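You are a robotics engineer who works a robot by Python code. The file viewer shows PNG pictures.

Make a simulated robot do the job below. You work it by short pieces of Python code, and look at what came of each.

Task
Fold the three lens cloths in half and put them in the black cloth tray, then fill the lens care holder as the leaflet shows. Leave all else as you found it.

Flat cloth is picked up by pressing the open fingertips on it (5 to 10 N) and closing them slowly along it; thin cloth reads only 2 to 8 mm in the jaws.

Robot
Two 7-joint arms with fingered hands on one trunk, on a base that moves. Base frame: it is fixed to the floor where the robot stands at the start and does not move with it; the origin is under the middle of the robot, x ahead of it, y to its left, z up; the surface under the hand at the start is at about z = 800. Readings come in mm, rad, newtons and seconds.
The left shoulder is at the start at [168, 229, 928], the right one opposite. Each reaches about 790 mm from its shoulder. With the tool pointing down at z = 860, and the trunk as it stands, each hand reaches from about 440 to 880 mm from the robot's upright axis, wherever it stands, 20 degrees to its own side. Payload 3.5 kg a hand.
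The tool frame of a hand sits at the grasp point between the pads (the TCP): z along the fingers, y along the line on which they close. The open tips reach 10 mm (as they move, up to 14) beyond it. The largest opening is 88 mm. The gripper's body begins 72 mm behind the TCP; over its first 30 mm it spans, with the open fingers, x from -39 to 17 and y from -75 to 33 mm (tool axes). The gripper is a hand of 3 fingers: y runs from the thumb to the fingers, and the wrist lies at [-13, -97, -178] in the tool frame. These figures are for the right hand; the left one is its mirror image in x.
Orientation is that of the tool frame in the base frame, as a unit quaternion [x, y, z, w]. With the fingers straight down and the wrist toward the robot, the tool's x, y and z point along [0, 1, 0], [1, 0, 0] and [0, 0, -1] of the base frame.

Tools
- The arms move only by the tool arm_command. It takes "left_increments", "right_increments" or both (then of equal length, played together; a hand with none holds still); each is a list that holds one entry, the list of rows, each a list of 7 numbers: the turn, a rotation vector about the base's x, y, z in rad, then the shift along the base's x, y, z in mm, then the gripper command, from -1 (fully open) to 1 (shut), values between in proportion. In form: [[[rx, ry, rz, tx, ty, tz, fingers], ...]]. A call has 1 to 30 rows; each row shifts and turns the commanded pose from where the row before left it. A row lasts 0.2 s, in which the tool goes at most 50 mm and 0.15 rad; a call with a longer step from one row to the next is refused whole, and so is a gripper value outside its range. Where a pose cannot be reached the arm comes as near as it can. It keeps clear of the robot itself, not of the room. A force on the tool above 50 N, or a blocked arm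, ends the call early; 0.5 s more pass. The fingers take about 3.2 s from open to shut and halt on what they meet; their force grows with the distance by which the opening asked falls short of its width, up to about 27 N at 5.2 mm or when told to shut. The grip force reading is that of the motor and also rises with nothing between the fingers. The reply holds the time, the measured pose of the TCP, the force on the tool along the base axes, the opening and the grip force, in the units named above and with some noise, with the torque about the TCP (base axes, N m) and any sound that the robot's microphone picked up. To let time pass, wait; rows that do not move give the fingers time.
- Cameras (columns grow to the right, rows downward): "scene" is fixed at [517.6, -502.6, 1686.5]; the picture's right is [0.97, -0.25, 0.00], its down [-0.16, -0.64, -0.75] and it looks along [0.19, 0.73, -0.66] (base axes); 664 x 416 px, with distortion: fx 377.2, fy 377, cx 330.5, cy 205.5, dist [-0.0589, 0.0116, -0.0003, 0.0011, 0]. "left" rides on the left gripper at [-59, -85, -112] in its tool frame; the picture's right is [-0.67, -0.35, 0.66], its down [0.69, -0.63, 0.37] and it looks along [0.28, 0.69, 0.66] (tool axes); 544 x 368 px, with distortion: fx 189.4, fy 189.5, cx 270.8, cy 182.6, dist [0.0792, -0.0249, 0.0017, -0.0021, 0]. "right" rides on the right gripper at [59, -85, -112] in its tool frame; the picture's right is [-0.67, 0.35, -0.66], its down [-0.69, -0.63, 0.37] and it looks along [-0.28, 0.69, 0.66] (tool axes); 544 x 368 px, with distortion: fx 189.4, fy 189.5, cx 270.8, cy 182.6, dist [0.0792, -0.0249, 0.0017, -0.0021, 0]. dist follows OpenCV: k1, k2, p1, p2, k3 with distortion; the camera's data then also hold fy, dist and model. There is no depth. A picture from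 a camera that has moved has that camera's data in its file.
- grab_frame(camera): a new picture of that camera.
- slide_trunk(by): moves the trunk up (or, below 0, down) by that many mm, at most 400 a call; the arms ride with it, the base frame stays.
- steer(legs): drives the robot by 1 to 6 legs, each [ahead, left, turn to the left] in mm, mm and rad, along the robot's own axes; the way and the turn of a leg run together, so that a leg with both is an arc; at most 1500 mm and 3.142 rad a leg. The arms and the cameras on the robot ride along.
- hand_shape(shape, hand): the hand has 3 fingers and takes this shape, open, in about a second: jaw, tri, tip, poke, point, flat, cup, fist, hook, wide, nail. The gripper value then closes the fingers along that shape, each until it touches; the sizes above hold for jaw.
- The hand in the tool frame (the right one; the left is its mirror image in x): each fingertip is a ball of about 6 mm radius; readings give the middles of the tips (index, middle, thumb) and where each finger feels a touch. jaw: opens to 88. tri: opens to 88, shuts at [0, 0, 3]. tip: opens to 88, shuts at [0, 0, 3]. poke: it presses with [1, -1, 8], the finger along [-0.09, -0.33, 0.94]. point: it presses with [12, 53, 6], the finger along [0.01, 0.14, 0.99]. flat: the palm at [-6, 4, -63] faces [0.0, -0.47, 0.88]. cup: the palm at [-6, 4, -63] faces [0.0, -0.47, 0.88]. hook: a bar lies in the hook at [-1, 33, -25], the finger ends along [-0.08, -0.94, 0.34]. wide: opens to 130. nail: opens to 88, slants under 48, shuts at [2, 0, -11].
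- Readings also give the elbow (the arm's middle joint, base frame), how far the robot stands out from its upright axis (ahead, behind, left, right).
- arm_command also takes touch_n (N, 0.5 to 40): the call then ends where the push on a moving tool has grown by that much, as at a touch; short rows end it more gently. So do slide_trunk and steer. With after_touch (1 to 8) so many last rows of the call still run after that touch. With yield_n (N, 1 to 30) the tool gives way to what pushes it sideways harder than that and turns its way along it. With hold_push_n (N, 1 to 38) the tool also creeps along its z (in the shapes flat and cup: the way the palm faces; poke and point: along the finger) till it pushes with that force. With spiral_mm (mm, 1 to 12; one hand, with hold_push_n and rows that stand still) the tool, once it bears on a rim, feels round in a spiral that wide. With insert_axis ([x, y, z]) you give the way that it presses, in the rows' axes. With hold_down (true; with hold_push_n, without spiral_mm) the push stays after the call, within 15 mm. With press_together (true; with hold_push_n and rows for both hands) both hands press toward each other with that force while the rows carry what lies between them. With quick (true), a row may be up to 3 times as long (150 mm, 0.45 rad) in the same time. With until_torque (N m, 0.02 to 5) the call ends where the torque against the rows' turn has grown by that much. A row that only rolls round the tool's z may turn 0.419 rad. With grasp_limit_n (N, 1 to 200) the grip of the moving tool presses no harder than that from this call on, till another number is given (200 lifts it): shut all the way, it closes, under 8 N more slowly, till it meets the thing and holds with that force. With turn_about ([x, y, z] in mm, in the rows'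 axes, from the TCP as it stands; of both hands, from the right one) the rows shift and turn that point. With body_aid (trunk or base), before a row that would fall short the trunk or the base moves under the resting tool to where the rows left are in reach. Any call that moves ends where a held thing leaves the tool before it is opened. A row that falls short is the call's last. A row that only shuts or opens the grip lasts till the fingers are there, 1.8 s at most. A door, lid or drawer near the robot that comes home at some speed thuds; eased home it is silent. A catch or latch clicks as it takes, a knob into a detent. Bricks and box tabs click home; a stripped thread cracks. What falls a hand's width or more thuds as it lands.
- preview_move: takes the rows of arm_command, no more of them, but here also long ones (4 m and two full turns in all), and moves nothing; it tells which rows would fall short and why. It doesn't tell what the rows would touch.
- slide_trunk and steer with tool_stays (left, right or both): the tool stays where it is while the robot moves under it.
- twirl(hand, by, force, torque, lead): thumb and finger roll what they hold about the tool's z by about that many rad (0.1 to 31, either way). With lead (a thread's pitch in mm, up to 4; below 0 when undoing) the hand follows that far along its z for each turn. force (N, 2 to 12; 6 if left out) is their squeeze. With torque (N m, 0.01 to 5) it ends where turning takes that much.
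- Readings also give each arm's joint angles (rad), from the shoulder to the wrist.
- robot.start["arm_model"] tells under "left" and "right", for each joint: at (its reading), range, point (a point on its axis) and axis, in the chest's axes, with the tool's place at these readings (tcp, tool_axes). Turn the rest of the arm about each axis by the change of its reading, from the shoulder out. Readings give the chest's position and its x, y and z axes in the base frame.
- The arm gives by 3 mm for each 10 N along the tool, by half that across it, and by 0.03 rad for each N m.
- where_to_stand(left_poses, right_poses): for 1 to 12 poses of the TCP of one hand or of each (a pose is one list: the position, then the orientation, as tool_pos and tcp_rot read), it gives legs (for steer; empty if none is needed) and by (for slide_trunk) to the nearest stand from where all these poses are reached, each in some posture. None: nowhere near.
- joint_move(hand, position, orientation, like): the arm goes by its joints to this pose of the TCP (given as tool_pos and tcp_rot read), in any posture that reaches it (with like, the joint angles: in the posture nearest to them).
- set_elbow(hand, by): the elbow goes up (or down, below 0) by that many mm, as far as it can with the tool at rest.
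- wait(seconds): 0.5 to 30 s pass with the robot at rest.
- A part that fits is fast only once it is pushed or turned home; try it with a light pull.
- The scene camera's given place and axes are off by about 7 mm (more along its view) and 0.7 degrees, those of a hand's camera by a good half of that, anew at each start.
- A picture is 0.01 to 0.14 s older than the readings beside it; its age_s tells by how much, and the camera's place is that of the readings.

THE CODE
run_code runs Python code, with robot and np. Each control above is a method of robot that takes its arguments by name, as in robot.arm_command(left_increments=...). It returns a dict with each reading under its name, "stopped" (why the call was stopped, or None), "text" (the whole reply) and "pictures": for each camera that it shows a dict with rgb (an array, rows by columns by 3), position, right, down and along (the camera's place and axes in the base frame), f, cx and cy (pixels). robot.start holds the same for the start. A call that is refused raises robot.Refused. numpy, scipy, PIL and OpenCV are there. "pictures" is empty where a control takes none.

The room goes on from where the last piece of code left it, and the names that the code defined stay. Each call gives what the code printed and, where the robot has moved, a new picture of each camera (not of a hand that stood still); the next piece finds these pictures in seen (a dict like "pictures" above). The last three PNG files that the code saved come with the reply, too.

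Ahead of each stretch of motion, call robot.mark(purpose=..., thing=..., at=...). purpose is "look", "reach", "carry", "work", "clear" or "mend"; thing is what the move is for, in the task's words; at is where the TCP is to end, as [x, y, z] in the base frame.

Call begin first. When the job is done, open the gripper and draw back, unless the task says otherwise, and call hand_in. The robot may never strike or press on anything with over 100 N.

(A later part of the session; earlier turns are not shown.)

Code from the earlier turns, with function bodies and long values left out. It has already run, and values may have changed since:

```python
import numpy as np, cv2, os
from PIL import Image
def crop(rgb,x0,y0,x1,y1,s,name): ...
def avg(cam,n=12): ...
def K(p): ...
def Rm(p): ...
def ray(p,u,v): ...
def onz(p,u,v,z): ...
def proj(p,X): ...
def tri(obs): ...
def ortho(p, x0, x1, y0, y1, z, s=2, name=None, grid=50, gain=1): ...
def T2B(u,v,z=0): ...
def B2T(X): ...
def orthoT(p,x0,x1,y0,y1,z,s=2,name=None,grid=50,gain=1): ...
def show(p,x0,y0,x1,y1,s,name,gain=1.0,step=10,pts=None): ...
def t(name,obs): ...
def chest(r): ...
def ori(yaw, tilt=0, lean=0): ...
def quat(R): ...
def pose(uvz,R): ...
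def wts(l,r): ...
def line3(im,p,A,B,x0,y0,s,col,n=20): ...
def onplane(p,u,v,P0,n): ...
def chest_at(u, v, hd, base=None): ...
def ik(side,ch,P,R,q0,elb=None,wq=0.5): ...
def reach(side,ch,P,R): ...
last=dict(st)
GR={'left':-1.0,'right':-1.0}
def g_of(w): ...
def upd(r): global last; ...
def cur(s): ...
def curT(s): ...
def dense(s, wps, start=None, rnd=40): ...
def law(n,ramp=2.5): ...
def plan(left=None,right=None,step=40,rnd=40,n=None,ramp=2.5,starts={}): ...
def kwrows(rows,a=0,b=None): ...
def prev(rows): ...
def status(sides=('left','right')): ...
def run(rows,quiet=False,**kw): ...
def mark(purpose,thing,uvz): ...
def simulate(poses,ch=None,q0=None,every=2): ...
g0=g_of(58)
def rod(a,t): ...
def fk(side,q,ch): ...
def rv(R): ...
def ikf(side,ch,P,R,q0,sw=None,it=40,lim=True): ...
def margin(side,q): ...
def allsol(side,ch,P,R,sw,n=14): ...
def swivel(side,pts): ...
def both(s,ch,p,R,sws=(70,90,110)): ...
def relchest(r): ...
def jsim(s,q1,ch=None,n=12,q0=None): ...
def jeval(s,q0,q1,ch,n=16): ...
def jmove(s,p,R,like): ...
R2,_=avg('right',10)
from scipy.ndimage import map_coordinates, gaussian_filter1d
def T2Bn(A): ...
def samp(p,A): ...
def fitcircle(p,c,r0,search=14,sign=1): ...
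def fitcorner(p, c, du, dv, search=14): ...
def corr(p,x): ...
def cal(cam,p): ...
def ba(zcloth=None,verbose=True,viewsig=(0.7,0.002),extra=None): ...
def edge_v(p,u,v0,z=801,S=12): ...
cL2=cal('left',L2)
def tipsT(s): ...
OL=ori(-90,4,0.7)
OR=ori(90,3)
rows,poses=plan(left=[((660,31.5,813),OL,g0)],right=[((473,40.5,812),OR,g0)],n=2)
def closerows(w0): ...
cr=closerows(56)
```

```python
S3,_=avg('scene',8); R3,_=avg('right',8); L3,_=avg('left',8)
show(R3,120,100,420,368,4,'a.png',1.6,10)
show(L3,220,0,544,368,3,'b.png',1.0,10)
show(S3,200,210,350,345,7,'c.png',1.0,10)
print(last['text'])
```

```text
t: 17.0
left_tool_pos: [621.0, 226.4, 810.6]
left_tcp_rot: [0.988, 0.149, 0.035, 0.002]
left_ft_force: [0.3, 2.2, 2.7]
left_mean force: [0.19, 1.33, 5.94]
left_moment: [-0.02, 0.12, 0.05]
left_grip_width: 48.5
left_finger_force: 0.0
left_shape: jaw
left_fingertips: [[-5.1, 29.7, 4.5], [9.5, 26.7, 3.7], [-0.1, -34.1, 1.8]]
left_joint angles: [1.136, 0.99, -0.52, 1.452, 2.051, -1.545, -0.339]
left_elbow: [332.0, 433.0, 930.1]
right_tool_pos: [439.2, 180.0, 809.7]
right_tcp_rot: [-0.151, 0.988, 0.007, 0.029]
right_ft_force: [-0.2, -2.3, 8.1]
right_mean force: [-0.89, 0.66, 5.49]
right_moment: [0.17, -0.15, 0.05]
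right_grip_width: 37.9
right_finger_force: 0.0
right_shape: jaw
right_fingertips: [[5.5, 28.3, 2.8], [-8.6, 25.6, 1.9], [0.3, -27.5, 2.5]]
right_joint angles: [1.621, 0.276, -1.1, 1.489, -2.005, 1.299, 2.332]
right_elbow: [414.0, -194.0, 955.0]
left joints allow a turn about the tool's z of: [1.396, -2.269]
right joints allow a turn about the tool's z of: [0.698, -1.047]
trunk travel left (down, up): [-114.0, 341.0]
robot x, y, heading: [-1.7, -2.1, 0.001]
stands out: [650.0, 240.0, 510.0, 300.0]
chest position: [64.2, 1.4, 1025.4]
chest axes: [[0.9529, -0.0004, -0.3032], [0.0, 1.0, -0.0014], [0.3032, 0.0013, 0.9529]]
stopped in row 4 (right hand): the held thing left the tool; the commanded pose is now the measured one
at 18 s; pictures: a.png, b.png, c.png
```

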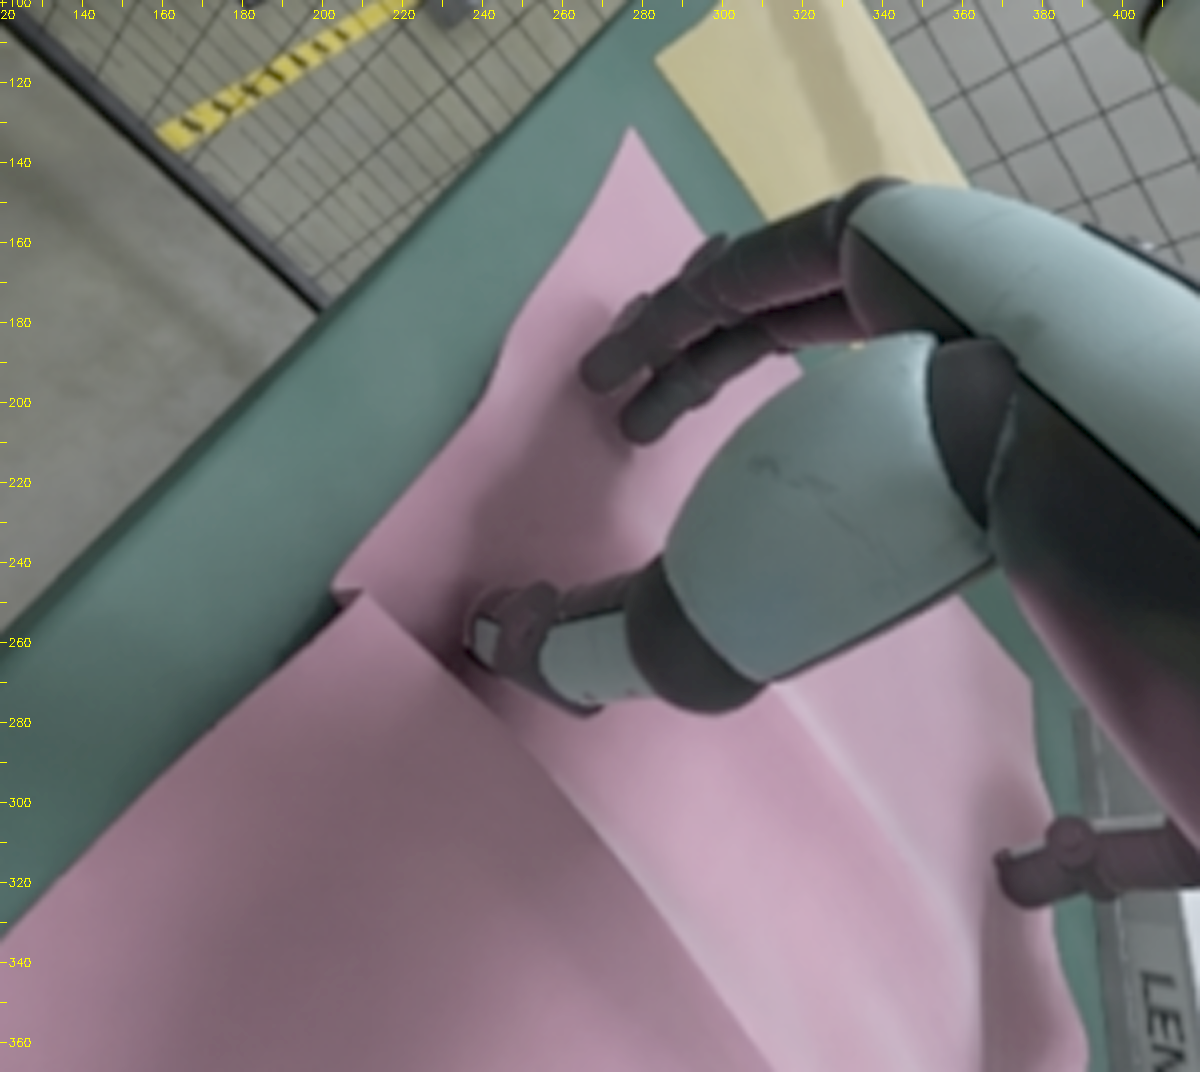

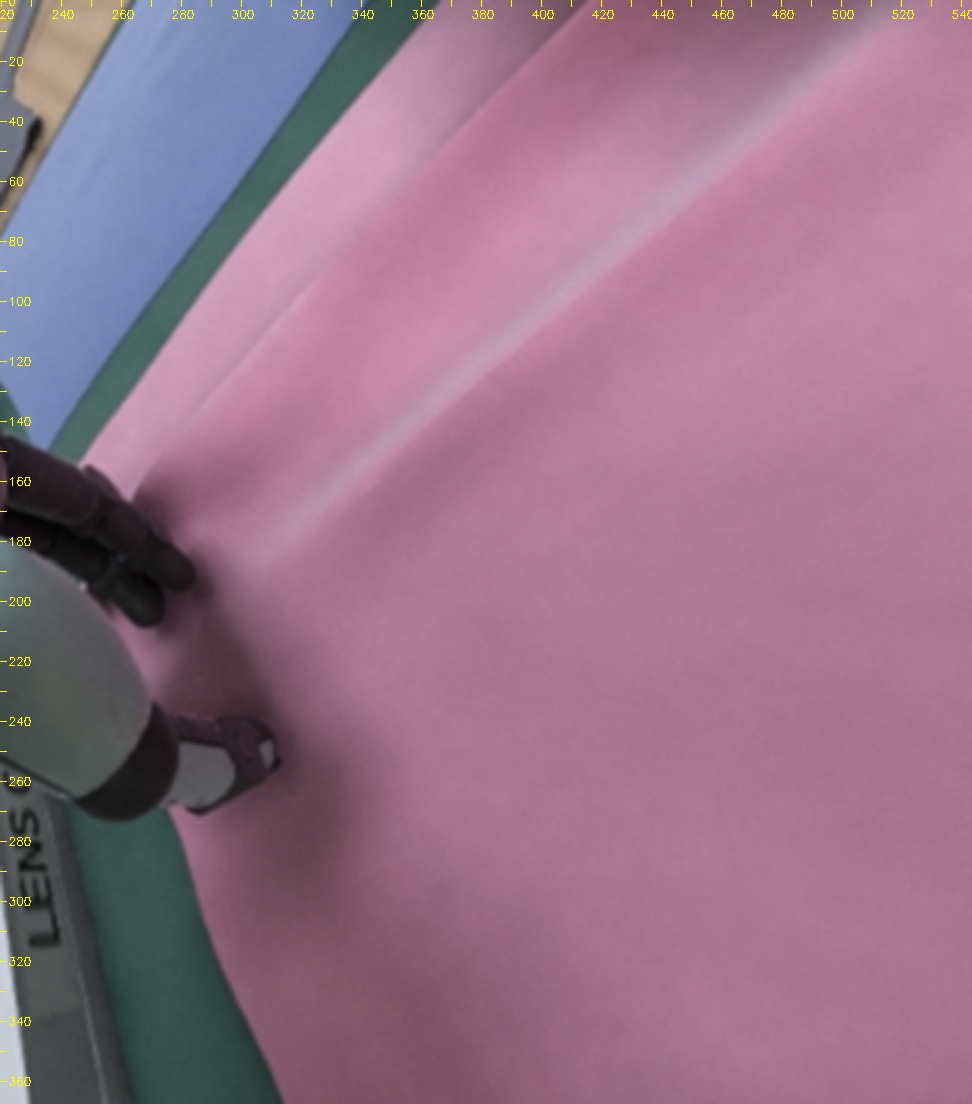

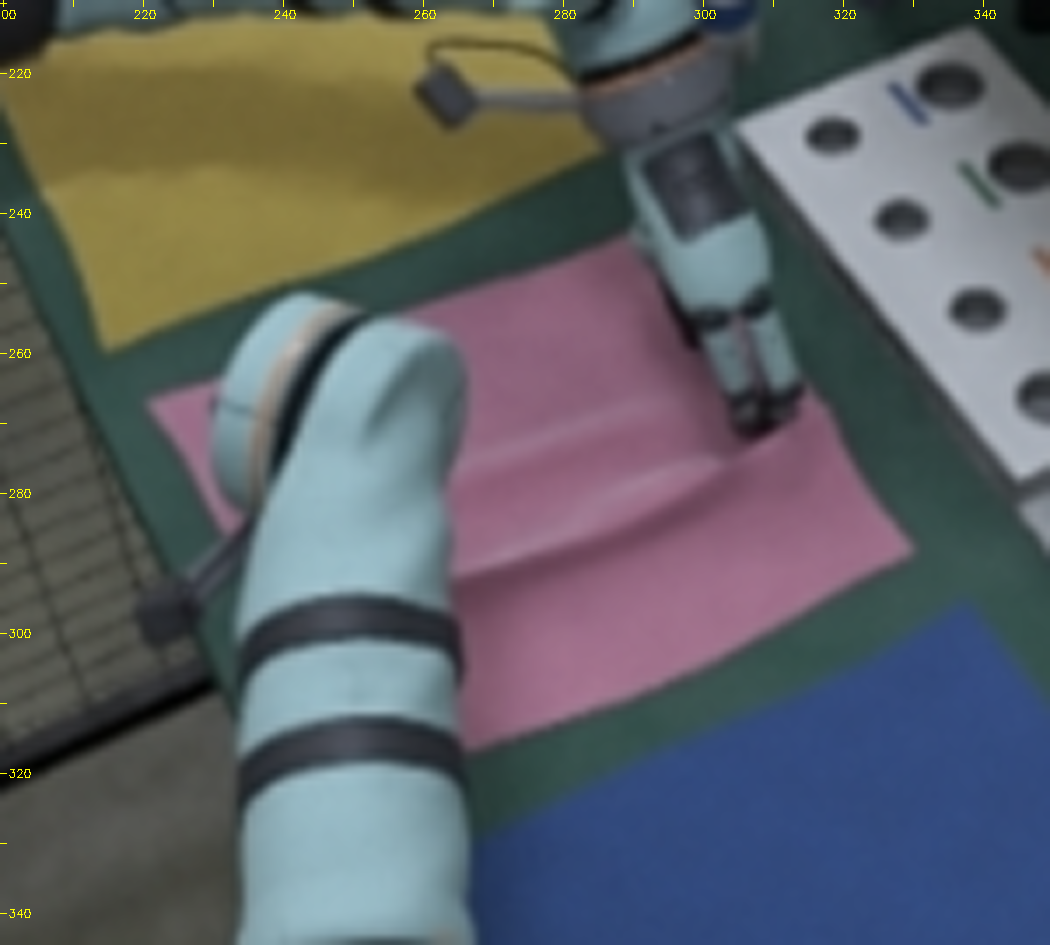

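```python
orthoT(cal('scene',S3),410,720,-130,200,801,3,'a.png',gain=1.5,grid=25)
orthoT(cal('right',R3),410,720,-130,200,801,3,'b.png',gain=1.5,grid=25)
orthoT(cal('left',L3),410,720,-130,200,801,3,'c.png',gain=1.0,grid=25)
```

```text
at 18 s; pictures: a.png, b.png, c.png
```

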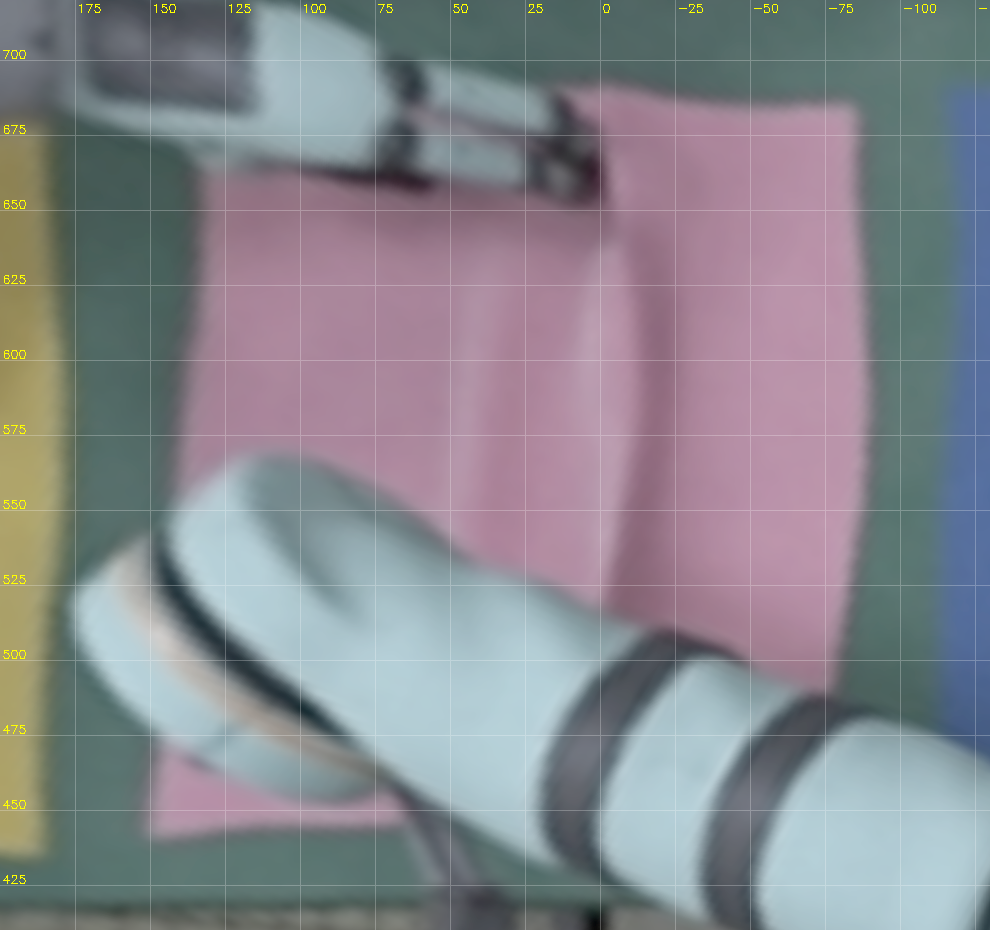

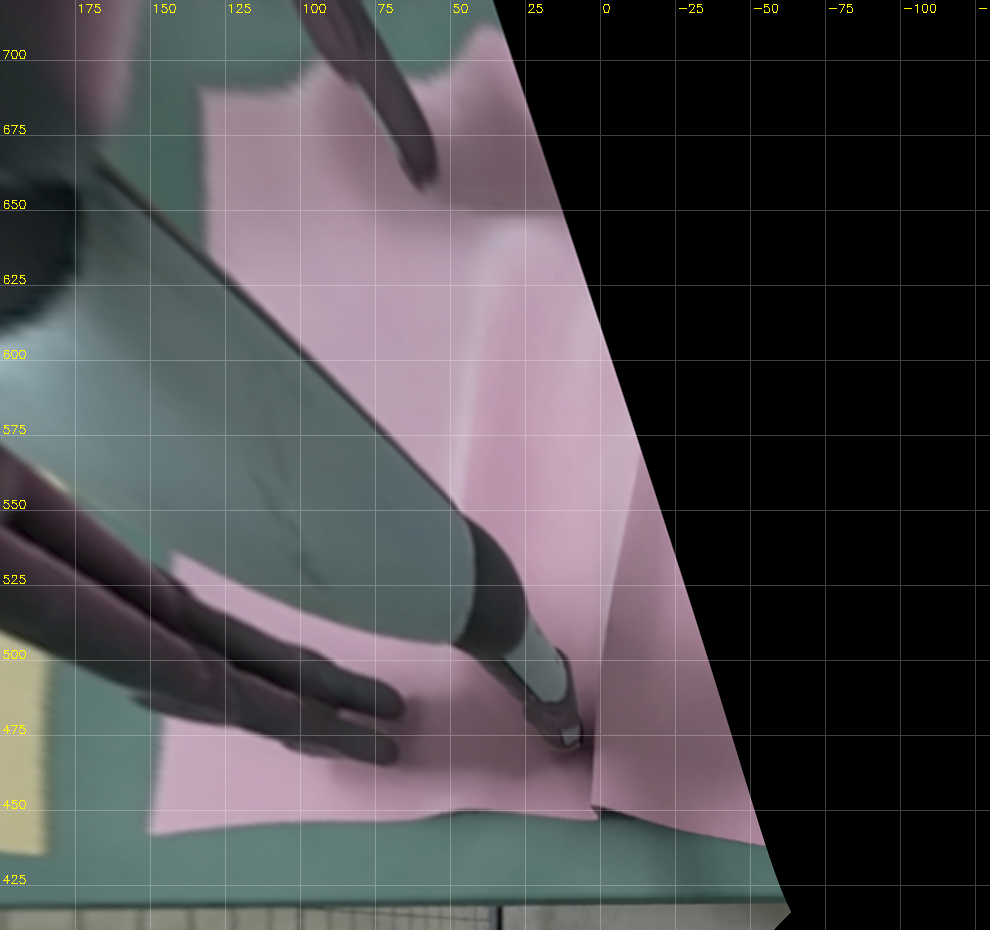

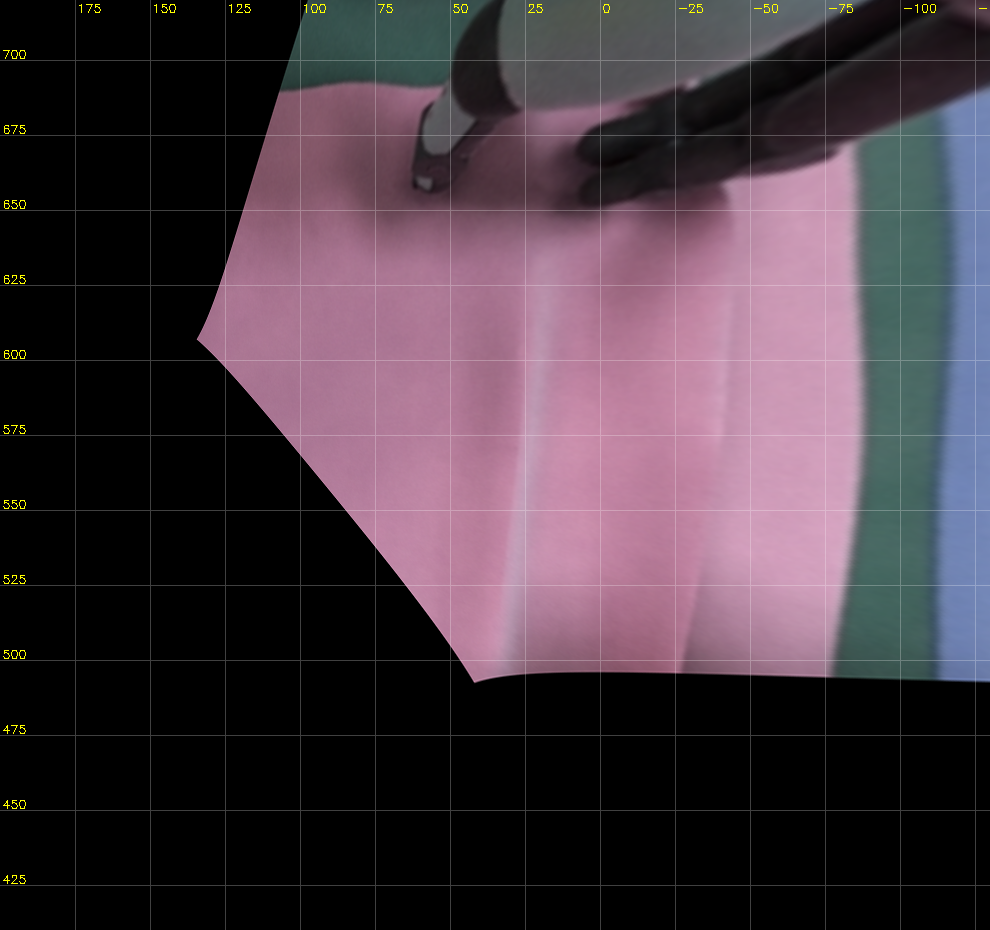

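```python
def edge_prof(p,axis,c0,ts,z=801,S=14):
    ss=np.arange(-S,S+.01,0.1); A=np.zeros((len(ts),len(ss),3)); A[...,2]=z
    A[...,axis]=ts[:,None]; A[...,1-axis]=c0+ss[None]
    I=samp(p,A); f=np.nan_to_num(I[...,0]-I[...,1]); G=np.abs(gaussian_filter1d(f,8,axis=1,order=1,mode='nearest'))
    Il=np.nan_to_num(I.mean(-1)); G2=np.abs(gaussian_filter1d(Il,8,axis=1,order=1,mode='nearest'))
    W=np.clip(G2-0.4*G2.max(1,keepdims=True),0,None); return c0+(W*ss).sum(1)/(W.sum(1)+1e-9)
from PIL import ImageDraw
def plot(curves,name,W=1300,Hh=260):
    im=Image.new('RGB',(W,Hh*len(curves)),'white'); d=ImageDraw.Draw(im)
    for k,(x,y,lab) in enumerate(curves):
        lo,hi=np.nanpercentile(y,1),np.nanpercentile(y,99); X=(x-x.min())/(x.max()-x.min())*(W-40)+20; Y=Hh*(k+1)-20-(np.clip(y,lo,hi)-lo)/(hi-lo+1e-9)*(Hh-40)
        for t_ in np.arange(np.ceil(x.min()/10)*10,x.max(),10):
            xx=(t_-x.min())/(x.max()-x.min())*(W-40)+20; d.line([(xx,Hh*k+12),(xx,Hh*(k+1)-15)],fill=(225,225,225)); d.text((xx-8,Hh*(k+1)-14),str(int(t_)),fill='black')
        d.line(list(zip(X,Y)),fill='red'); d.text((5,Hh*k),'%s %.2f..%.2f'%(lab,lo,hi),fill='black')
    im.save(name)
cR2=cal('right',R2)
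tv=np.arange(-75,163,1.); e1=edge_prof(cR2,1,440,tv,S=10)
tu=np.arange(440,675,1.); e2=edge_prof(cL2,0,-88,tu,S=11)
plot([(tv,e1,'near edge'),(tv,gaussian_filter1d(e1,3,order=1,mode='nearest'),'slope'),(tu,e2,'right edge'),(tu,gaussian_filter1d(e2,3,order=1,mode='nearest'),'slope')],'a.png')
show(R3,0,170,300,368,4.5,'b.png',2.0,10)
```

```text
at 18 s; pictures: a.png, b.png
```

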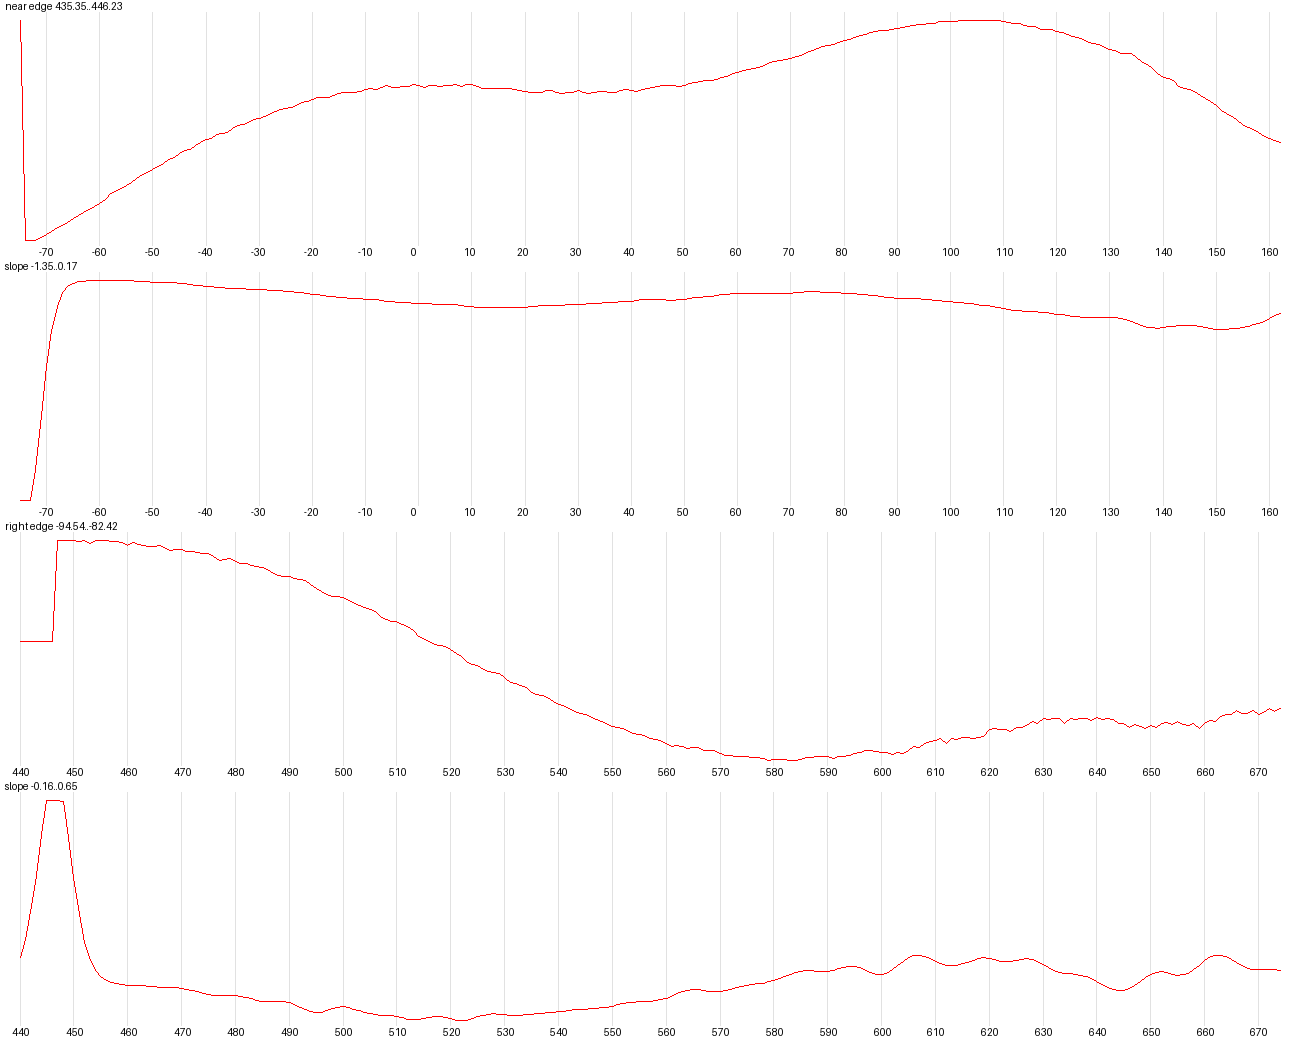

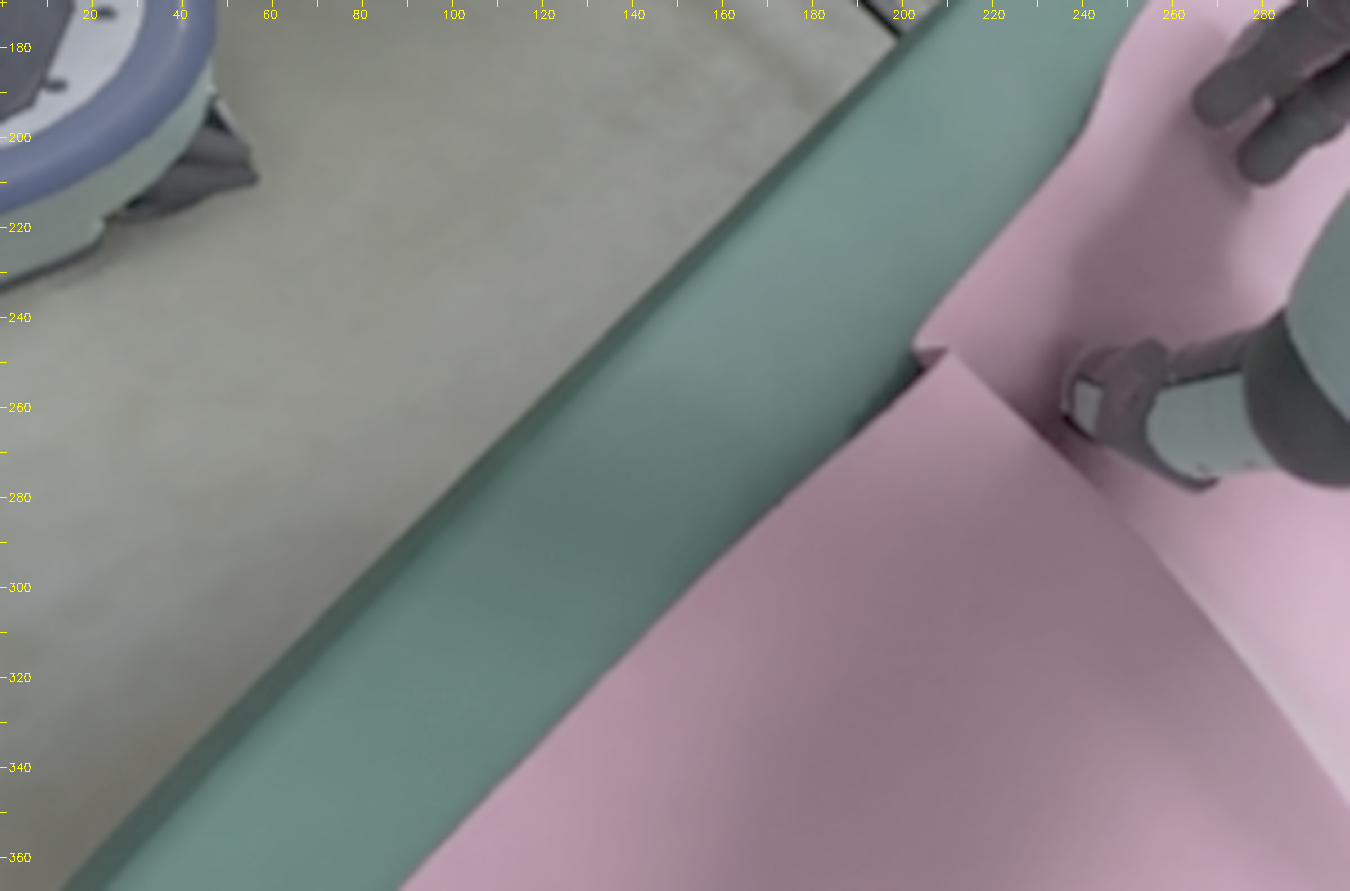

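```python
GR['left']=g_of(48.5); GR['right']=g_of(38)
mark('mend','pink lens cloth',(660,54.5,810))
rows,poses=plan(left=[((660.2,54.5,810.6),None,g_of(60))],right=[((472.9,63,809.7),None,g_of(46))],n=6,ramp=1.5)
run(rows,hold_push_n=5)
for s in ('left','right'): print(s,np.round(tipsT(s),1))
def snap(n=6,cams=('scene','left','right')):
    return [cal(c_,avg(c_,n)[0]) for c_ in cams]
S,L,R=snap()
a=orthoT(S,410,720,-130,200,801,2,None,gain=1.5,grid=25); b=orthoT(R,410,720,-130,200,801,2,None,gain=1.5,grid=25)
Image.fromarray(np.hstack([a,b])).save('a.png')
```

```text
>> left joints allow a turn about the tool's z of: [1.396, -2.269] | right joints allow a turn about the tool's z of: [0.524, -0.873]
t 19.9 stopped None base [-2. -1.] -17.2 chest [63.5, 1.3, 1025.7]
  left [659.8  55.7 810.5] F [0.4 5.1 7.3] w 49.7 gf 7.6 elbow [438. 331. 932.] q [ 1.1   1.04 -0.5   1.46  2.09 -1.56 -0.37]
  right [472.3  63.6 809.5] F [-1.6 -2.9  5.2] w 47.8 gf 0.0 elbow [ 341. -287.  957.] q [ 1.65  0.21 -1.11  1.43 -2.02  1.29  2.35]
left [[655.3  30.3 807.7]
 [668.9  25.6 808.1]
 [660.   87.8 807.4]]
right [[467.3  94.  806.5]
 [481.1  92.1 807.1]
 [472.3  32.6 807.1]]
at 21 s; pictures: scene, right, left, a.png
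```

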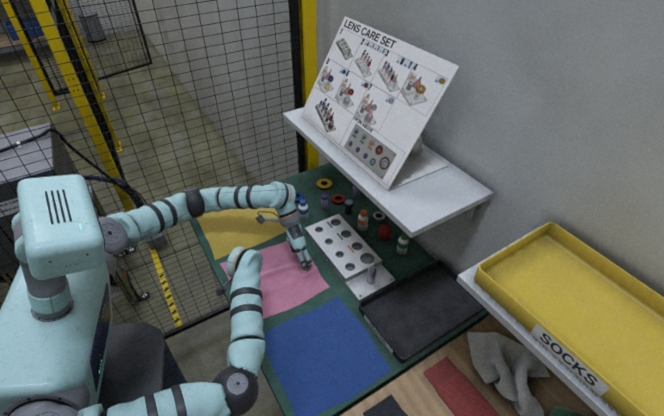

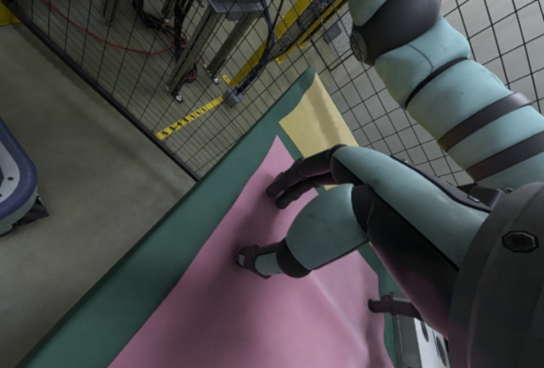

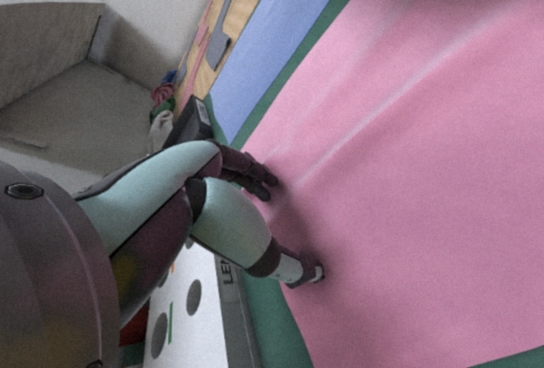

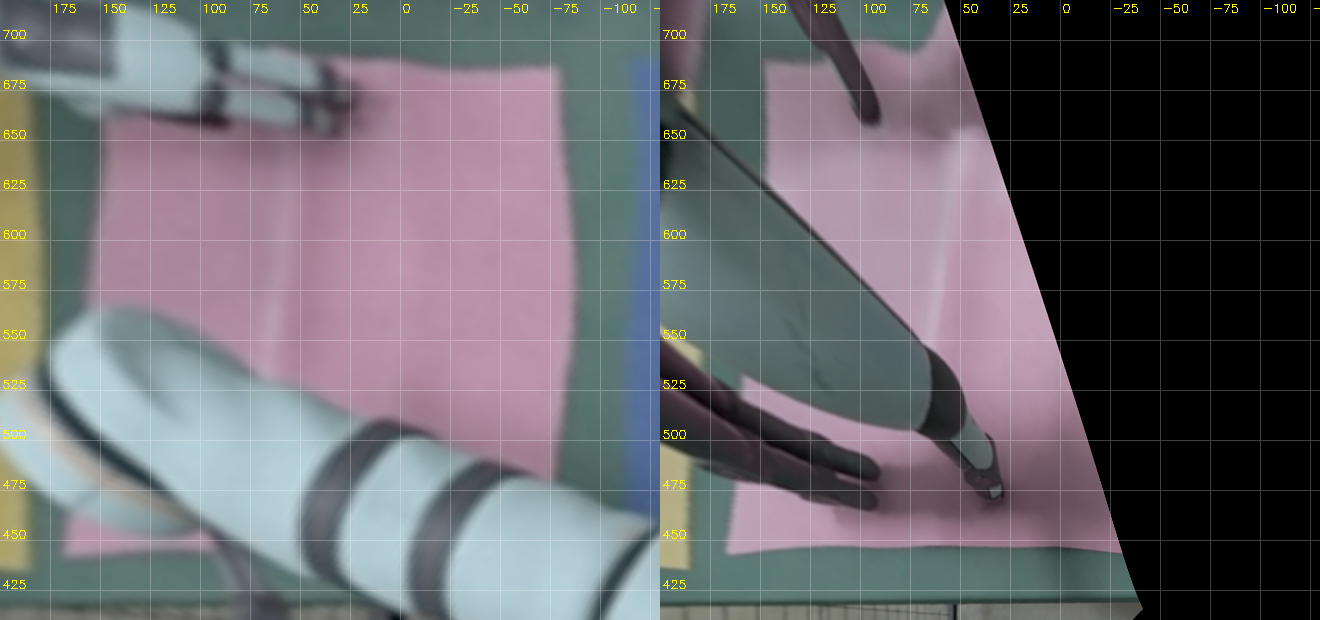

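```python
g1=g_of(64)
mark('mend','pink lens cloth',(660,36,812))
rows,poses=plan(left=[((660,55,826),OL,g1),((660,36,826),OL,g1),((660,36,816),OL,g1)],right=[((473,63,825),OR,g1),((473,44.5,825),OR,g1),((473,44.5,815),OR,g1)],n=7,rnd=8,ramp=1.5)
run(rows)
for s in ('left','right'): print(s,np.round(tipsT(s),1))
S,L,R=snap()
a=orthoT(S,410,720,-130,200,801,2,None,gain=1.5,grid=25); b=orthoT(R,410,720,-130,200,801,2,None,gain=1.5,grid=25)
Image.fromarray(np.hstack([a,b])).save('a.png')
```

```text
>> left joints allow a turn about the tool's z of: [1.396, -2.269] | right joints allow a turn about the tool's z of: [0.698, -1.047]
t 22.6 stopped None base [-2. -1.] -17.2 chest [65.6, 1.5, 1025.3]
  left [660.8  33.8 812.5] F [0.  1.1 1.5] w 62.2 gf 0.0 elbow [444. 317. 932.] q [ 1.13  1.   -0.52  1.45  2.07 -1.55 -0.34]
  right [473.9  44.2 812.9] F [-1.1 -0.4 -0.5] w 61.3 gf 0.0 elbow [ 339. -306.  957.] q [ 1.63  0.27 -1.1   1.48 -2.    1.31  2.33]
left [[655.5  -4.  810.8]
 [669.2  -4.1 810.8]
 [661.2  71.3 809.7]]
right [[469.2  80.2 810.5]
 [483.2  81.8 811. ]
 [474.    6.5 810.6]]
at 23 s; pictures: scene, right, left, a.png
```

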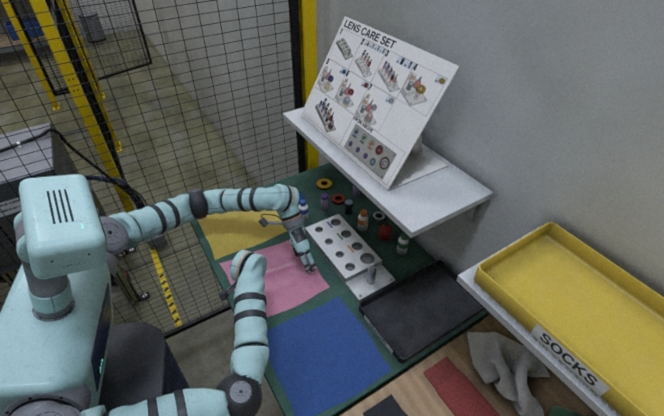

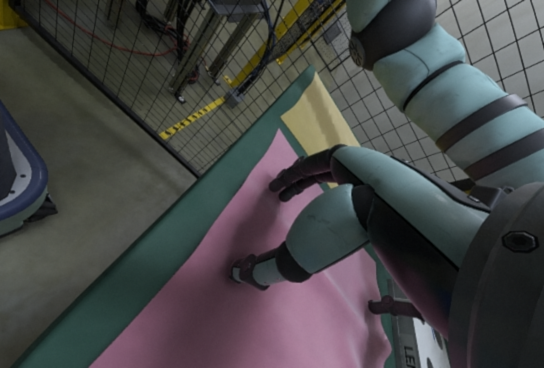

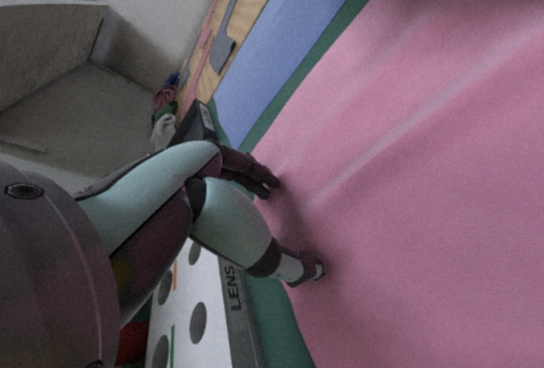

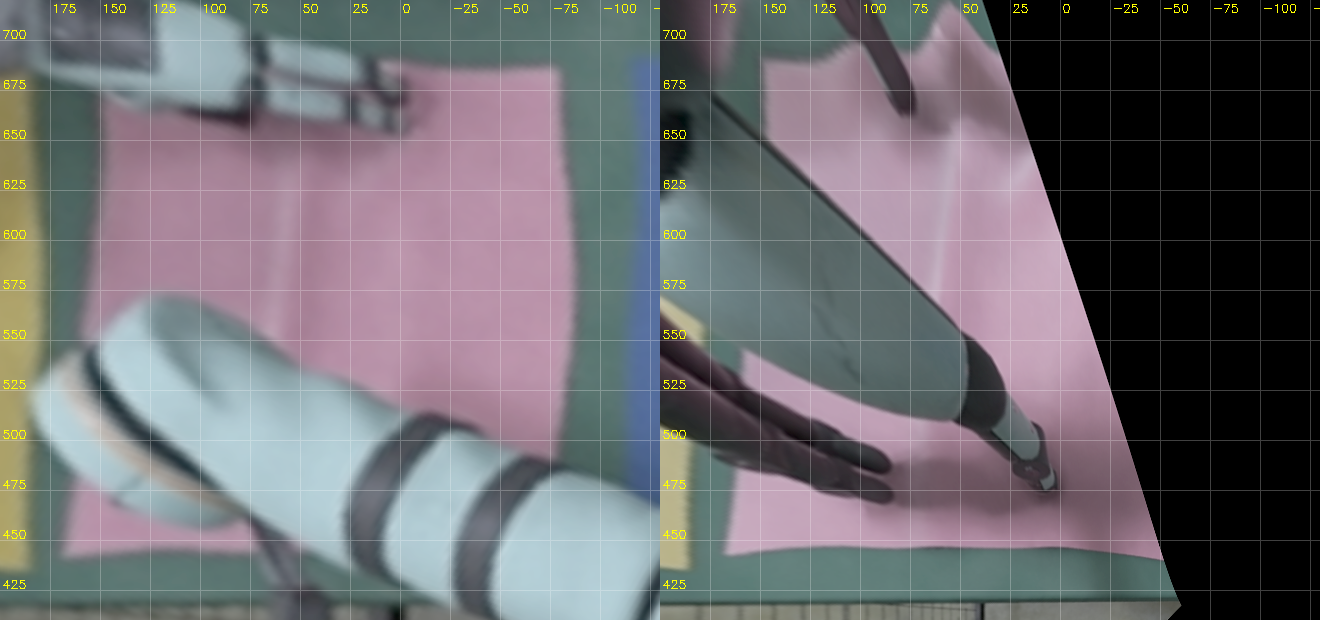

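```python
mark('work','pink lens cloth',(660,36,809))
dl=list(T2B(0,2,-2)); dr=list(T2B(0,0,-2))
rl=[[0,0,0]+[float(a) for a in dl]+[g1]]+[[0,0,0,0,0,0,g1]]*2+[[0,0,0,0,0,0,1.0]]*3
rr=[[0,0,0]+[float(a) for a in dr]+[g1]]+[[0,0,0,0,0,0,g1]]*2+[[0,0,0,0,0,0,1.0]]*3
run({'left':rl,'right':rr},hold_push_n=6)
for s in ('left','right'): print(s,np.round(tipsT(s),1))
print([ (k,v) for k,v in last.items() if 'touch' in k or 'feel' in k])
S,L,R=snap()
a=orthoT(S,410,720,-130,200,801,2,None,gain=1.5,grid=25); b=orthoT(R,410,720,-130,200,801,2,None,gain=1.5,grid=25)
Image.fromarray(np.hstack([a,b])).save('a.png')
a=show(R,150,100,420,368,2.5,None,1.6,0); b=show(L,200,50,470,318,2.5,None,1.0,0)
Image.fromarray(np.hstack([a,b])).save('b.png')
```

```text
>> left joints allow a turn about the tool's z of: [1.396, -2.269] | right joints allow a turn about the tool's z of: [0.698, -1.047]
t 27.9 stopped None base [-2. -1.] -17.2 chest [64.2, 1.2, 1025.4]
  left [659.9  36.  808.6] F [-3.   2.3  5.2] w 2.2 gf 26.6 elbow [443. 319. 929.] q [ 1.12  1.   -0.51  1.45  2.06 -1.54 -0.36]
  right [474.6  43.9 808.9] F [1.2 0.1 4.7] w 3.8 gf 27.0 elbow [ 338. -305.  955.] q [ 1.62  0.26 -1.1   1.47 -2.    1.3   2.32]
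left [[658.8  27.6 807.5]
 [669.2  44.8 809.1]
 [656.2  36.8 810.4]]
right [[469.5  52.5 806.8]
 [484.2  39.9 807.3]
 [470.5  41.4 811. ]]
[('left_touch', [[-4.7, 9.2, 8.3], None, None])]
at 28 s; pictures: scene, right, left, a.png, b.png
```

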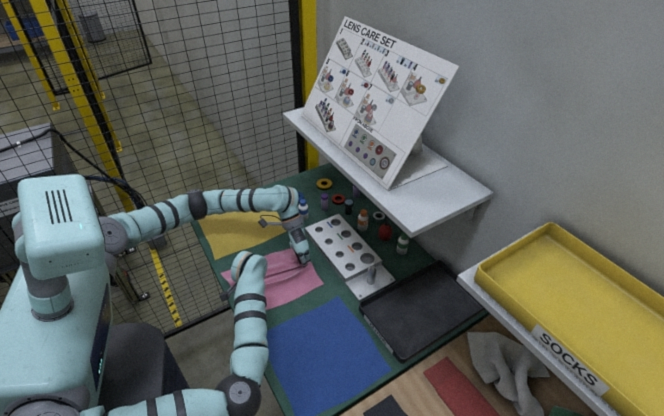

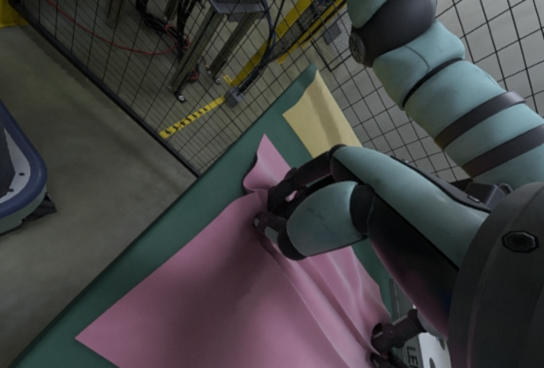

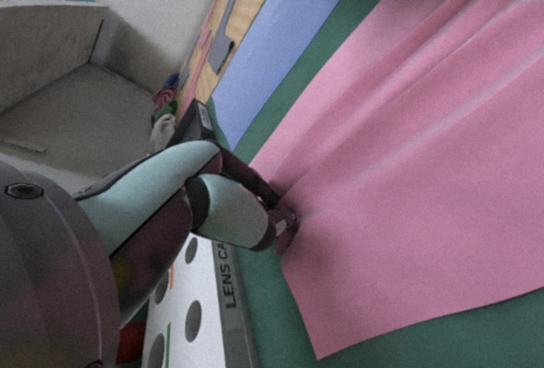

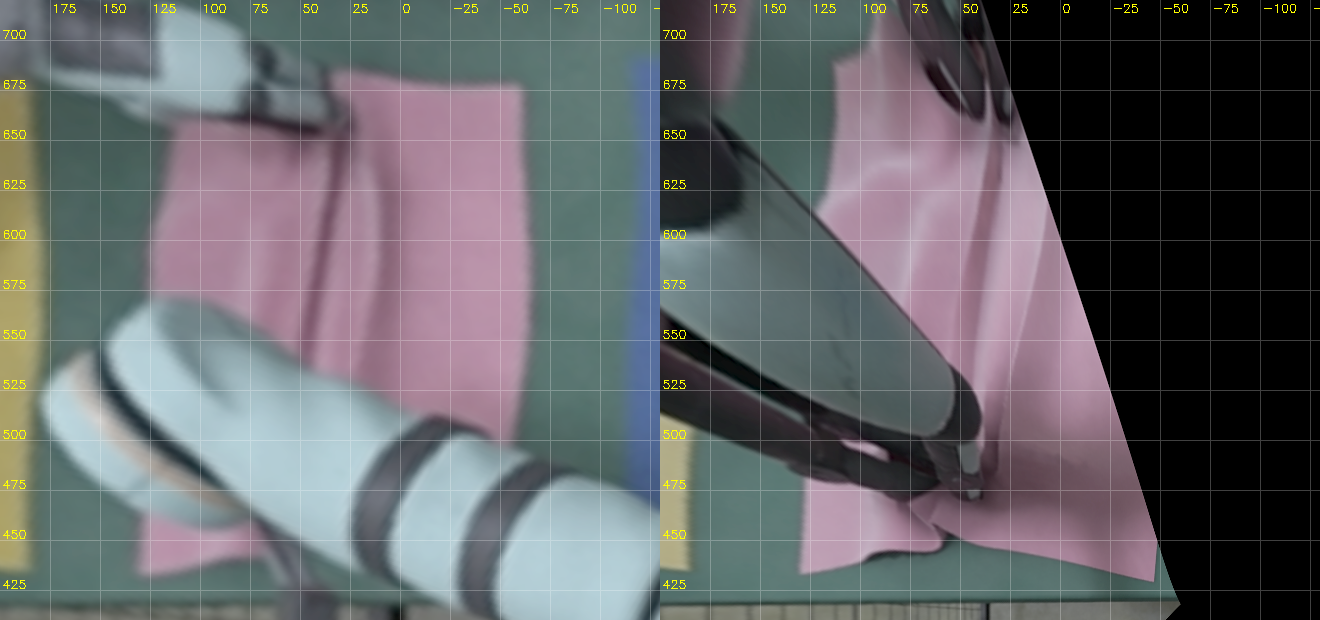

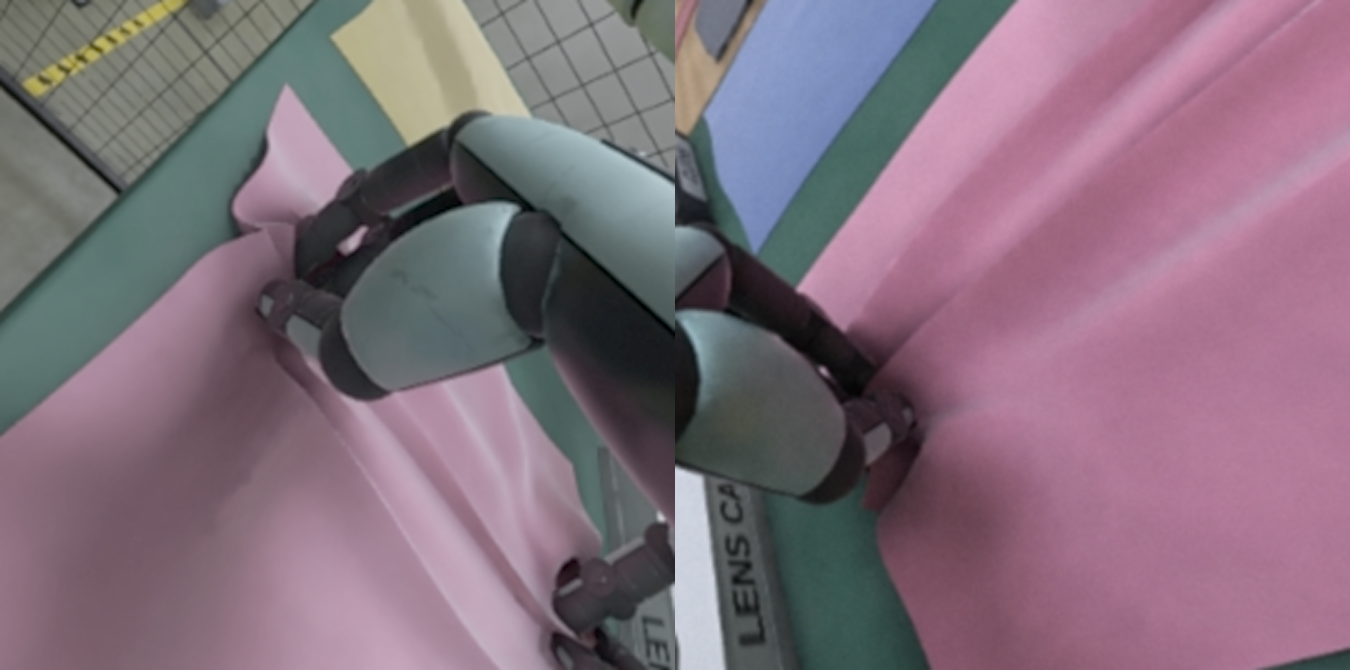

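```python
HL=ori(-90,8,20); HR=ori(90,3,20)
mark('work','pink lens cloth',(660,36,935))
rows,poses=plan(left=[((660,36,850),OL,1),((660,36,937),HL,1)],right=[((474,42,850),OR,1),((474,36,937),HR,1)],step=16)
run(rows)
S,L,R=snap()
a=show(R,100,60,480,368,2,None,1.6,0); b=show(L,120,60,500,368,2,None,1.2,0)
Image.fromarray(np.hstack([a,b])).save('b.png')
show(S,180,160,360,340,5,'a.png',1.3,0)
```

```text
>> left joints allow a turn about the tool's z of: [0.873, -2.443] | right joints allow a turn about the tool's z of: [0.698, -1.396]
t 31.1 stopped None base [-2. -1.] -17.2 chest [65.7, 1.5, 1025.3]
  left [660.   36.1 935. ] F [-4.1 -0.1 -2.4] w 2.3 gf 27.7 elbow [438. 341. 953.] q [ 1.13  1.09 -0.29  1.51  2.3  -1.5  -0.42]
  right [474.6  36.  934.1] F [ 1.7 -0.2 -0.9] w 3.1 gf 26.9 elbow [ 333. -339.  961.] q [ 1.6   0.36 -0.82  1.59 -1.81  1.28  2.29]
at 32 s; pictures: scene, right, left, b.png, a.png
```

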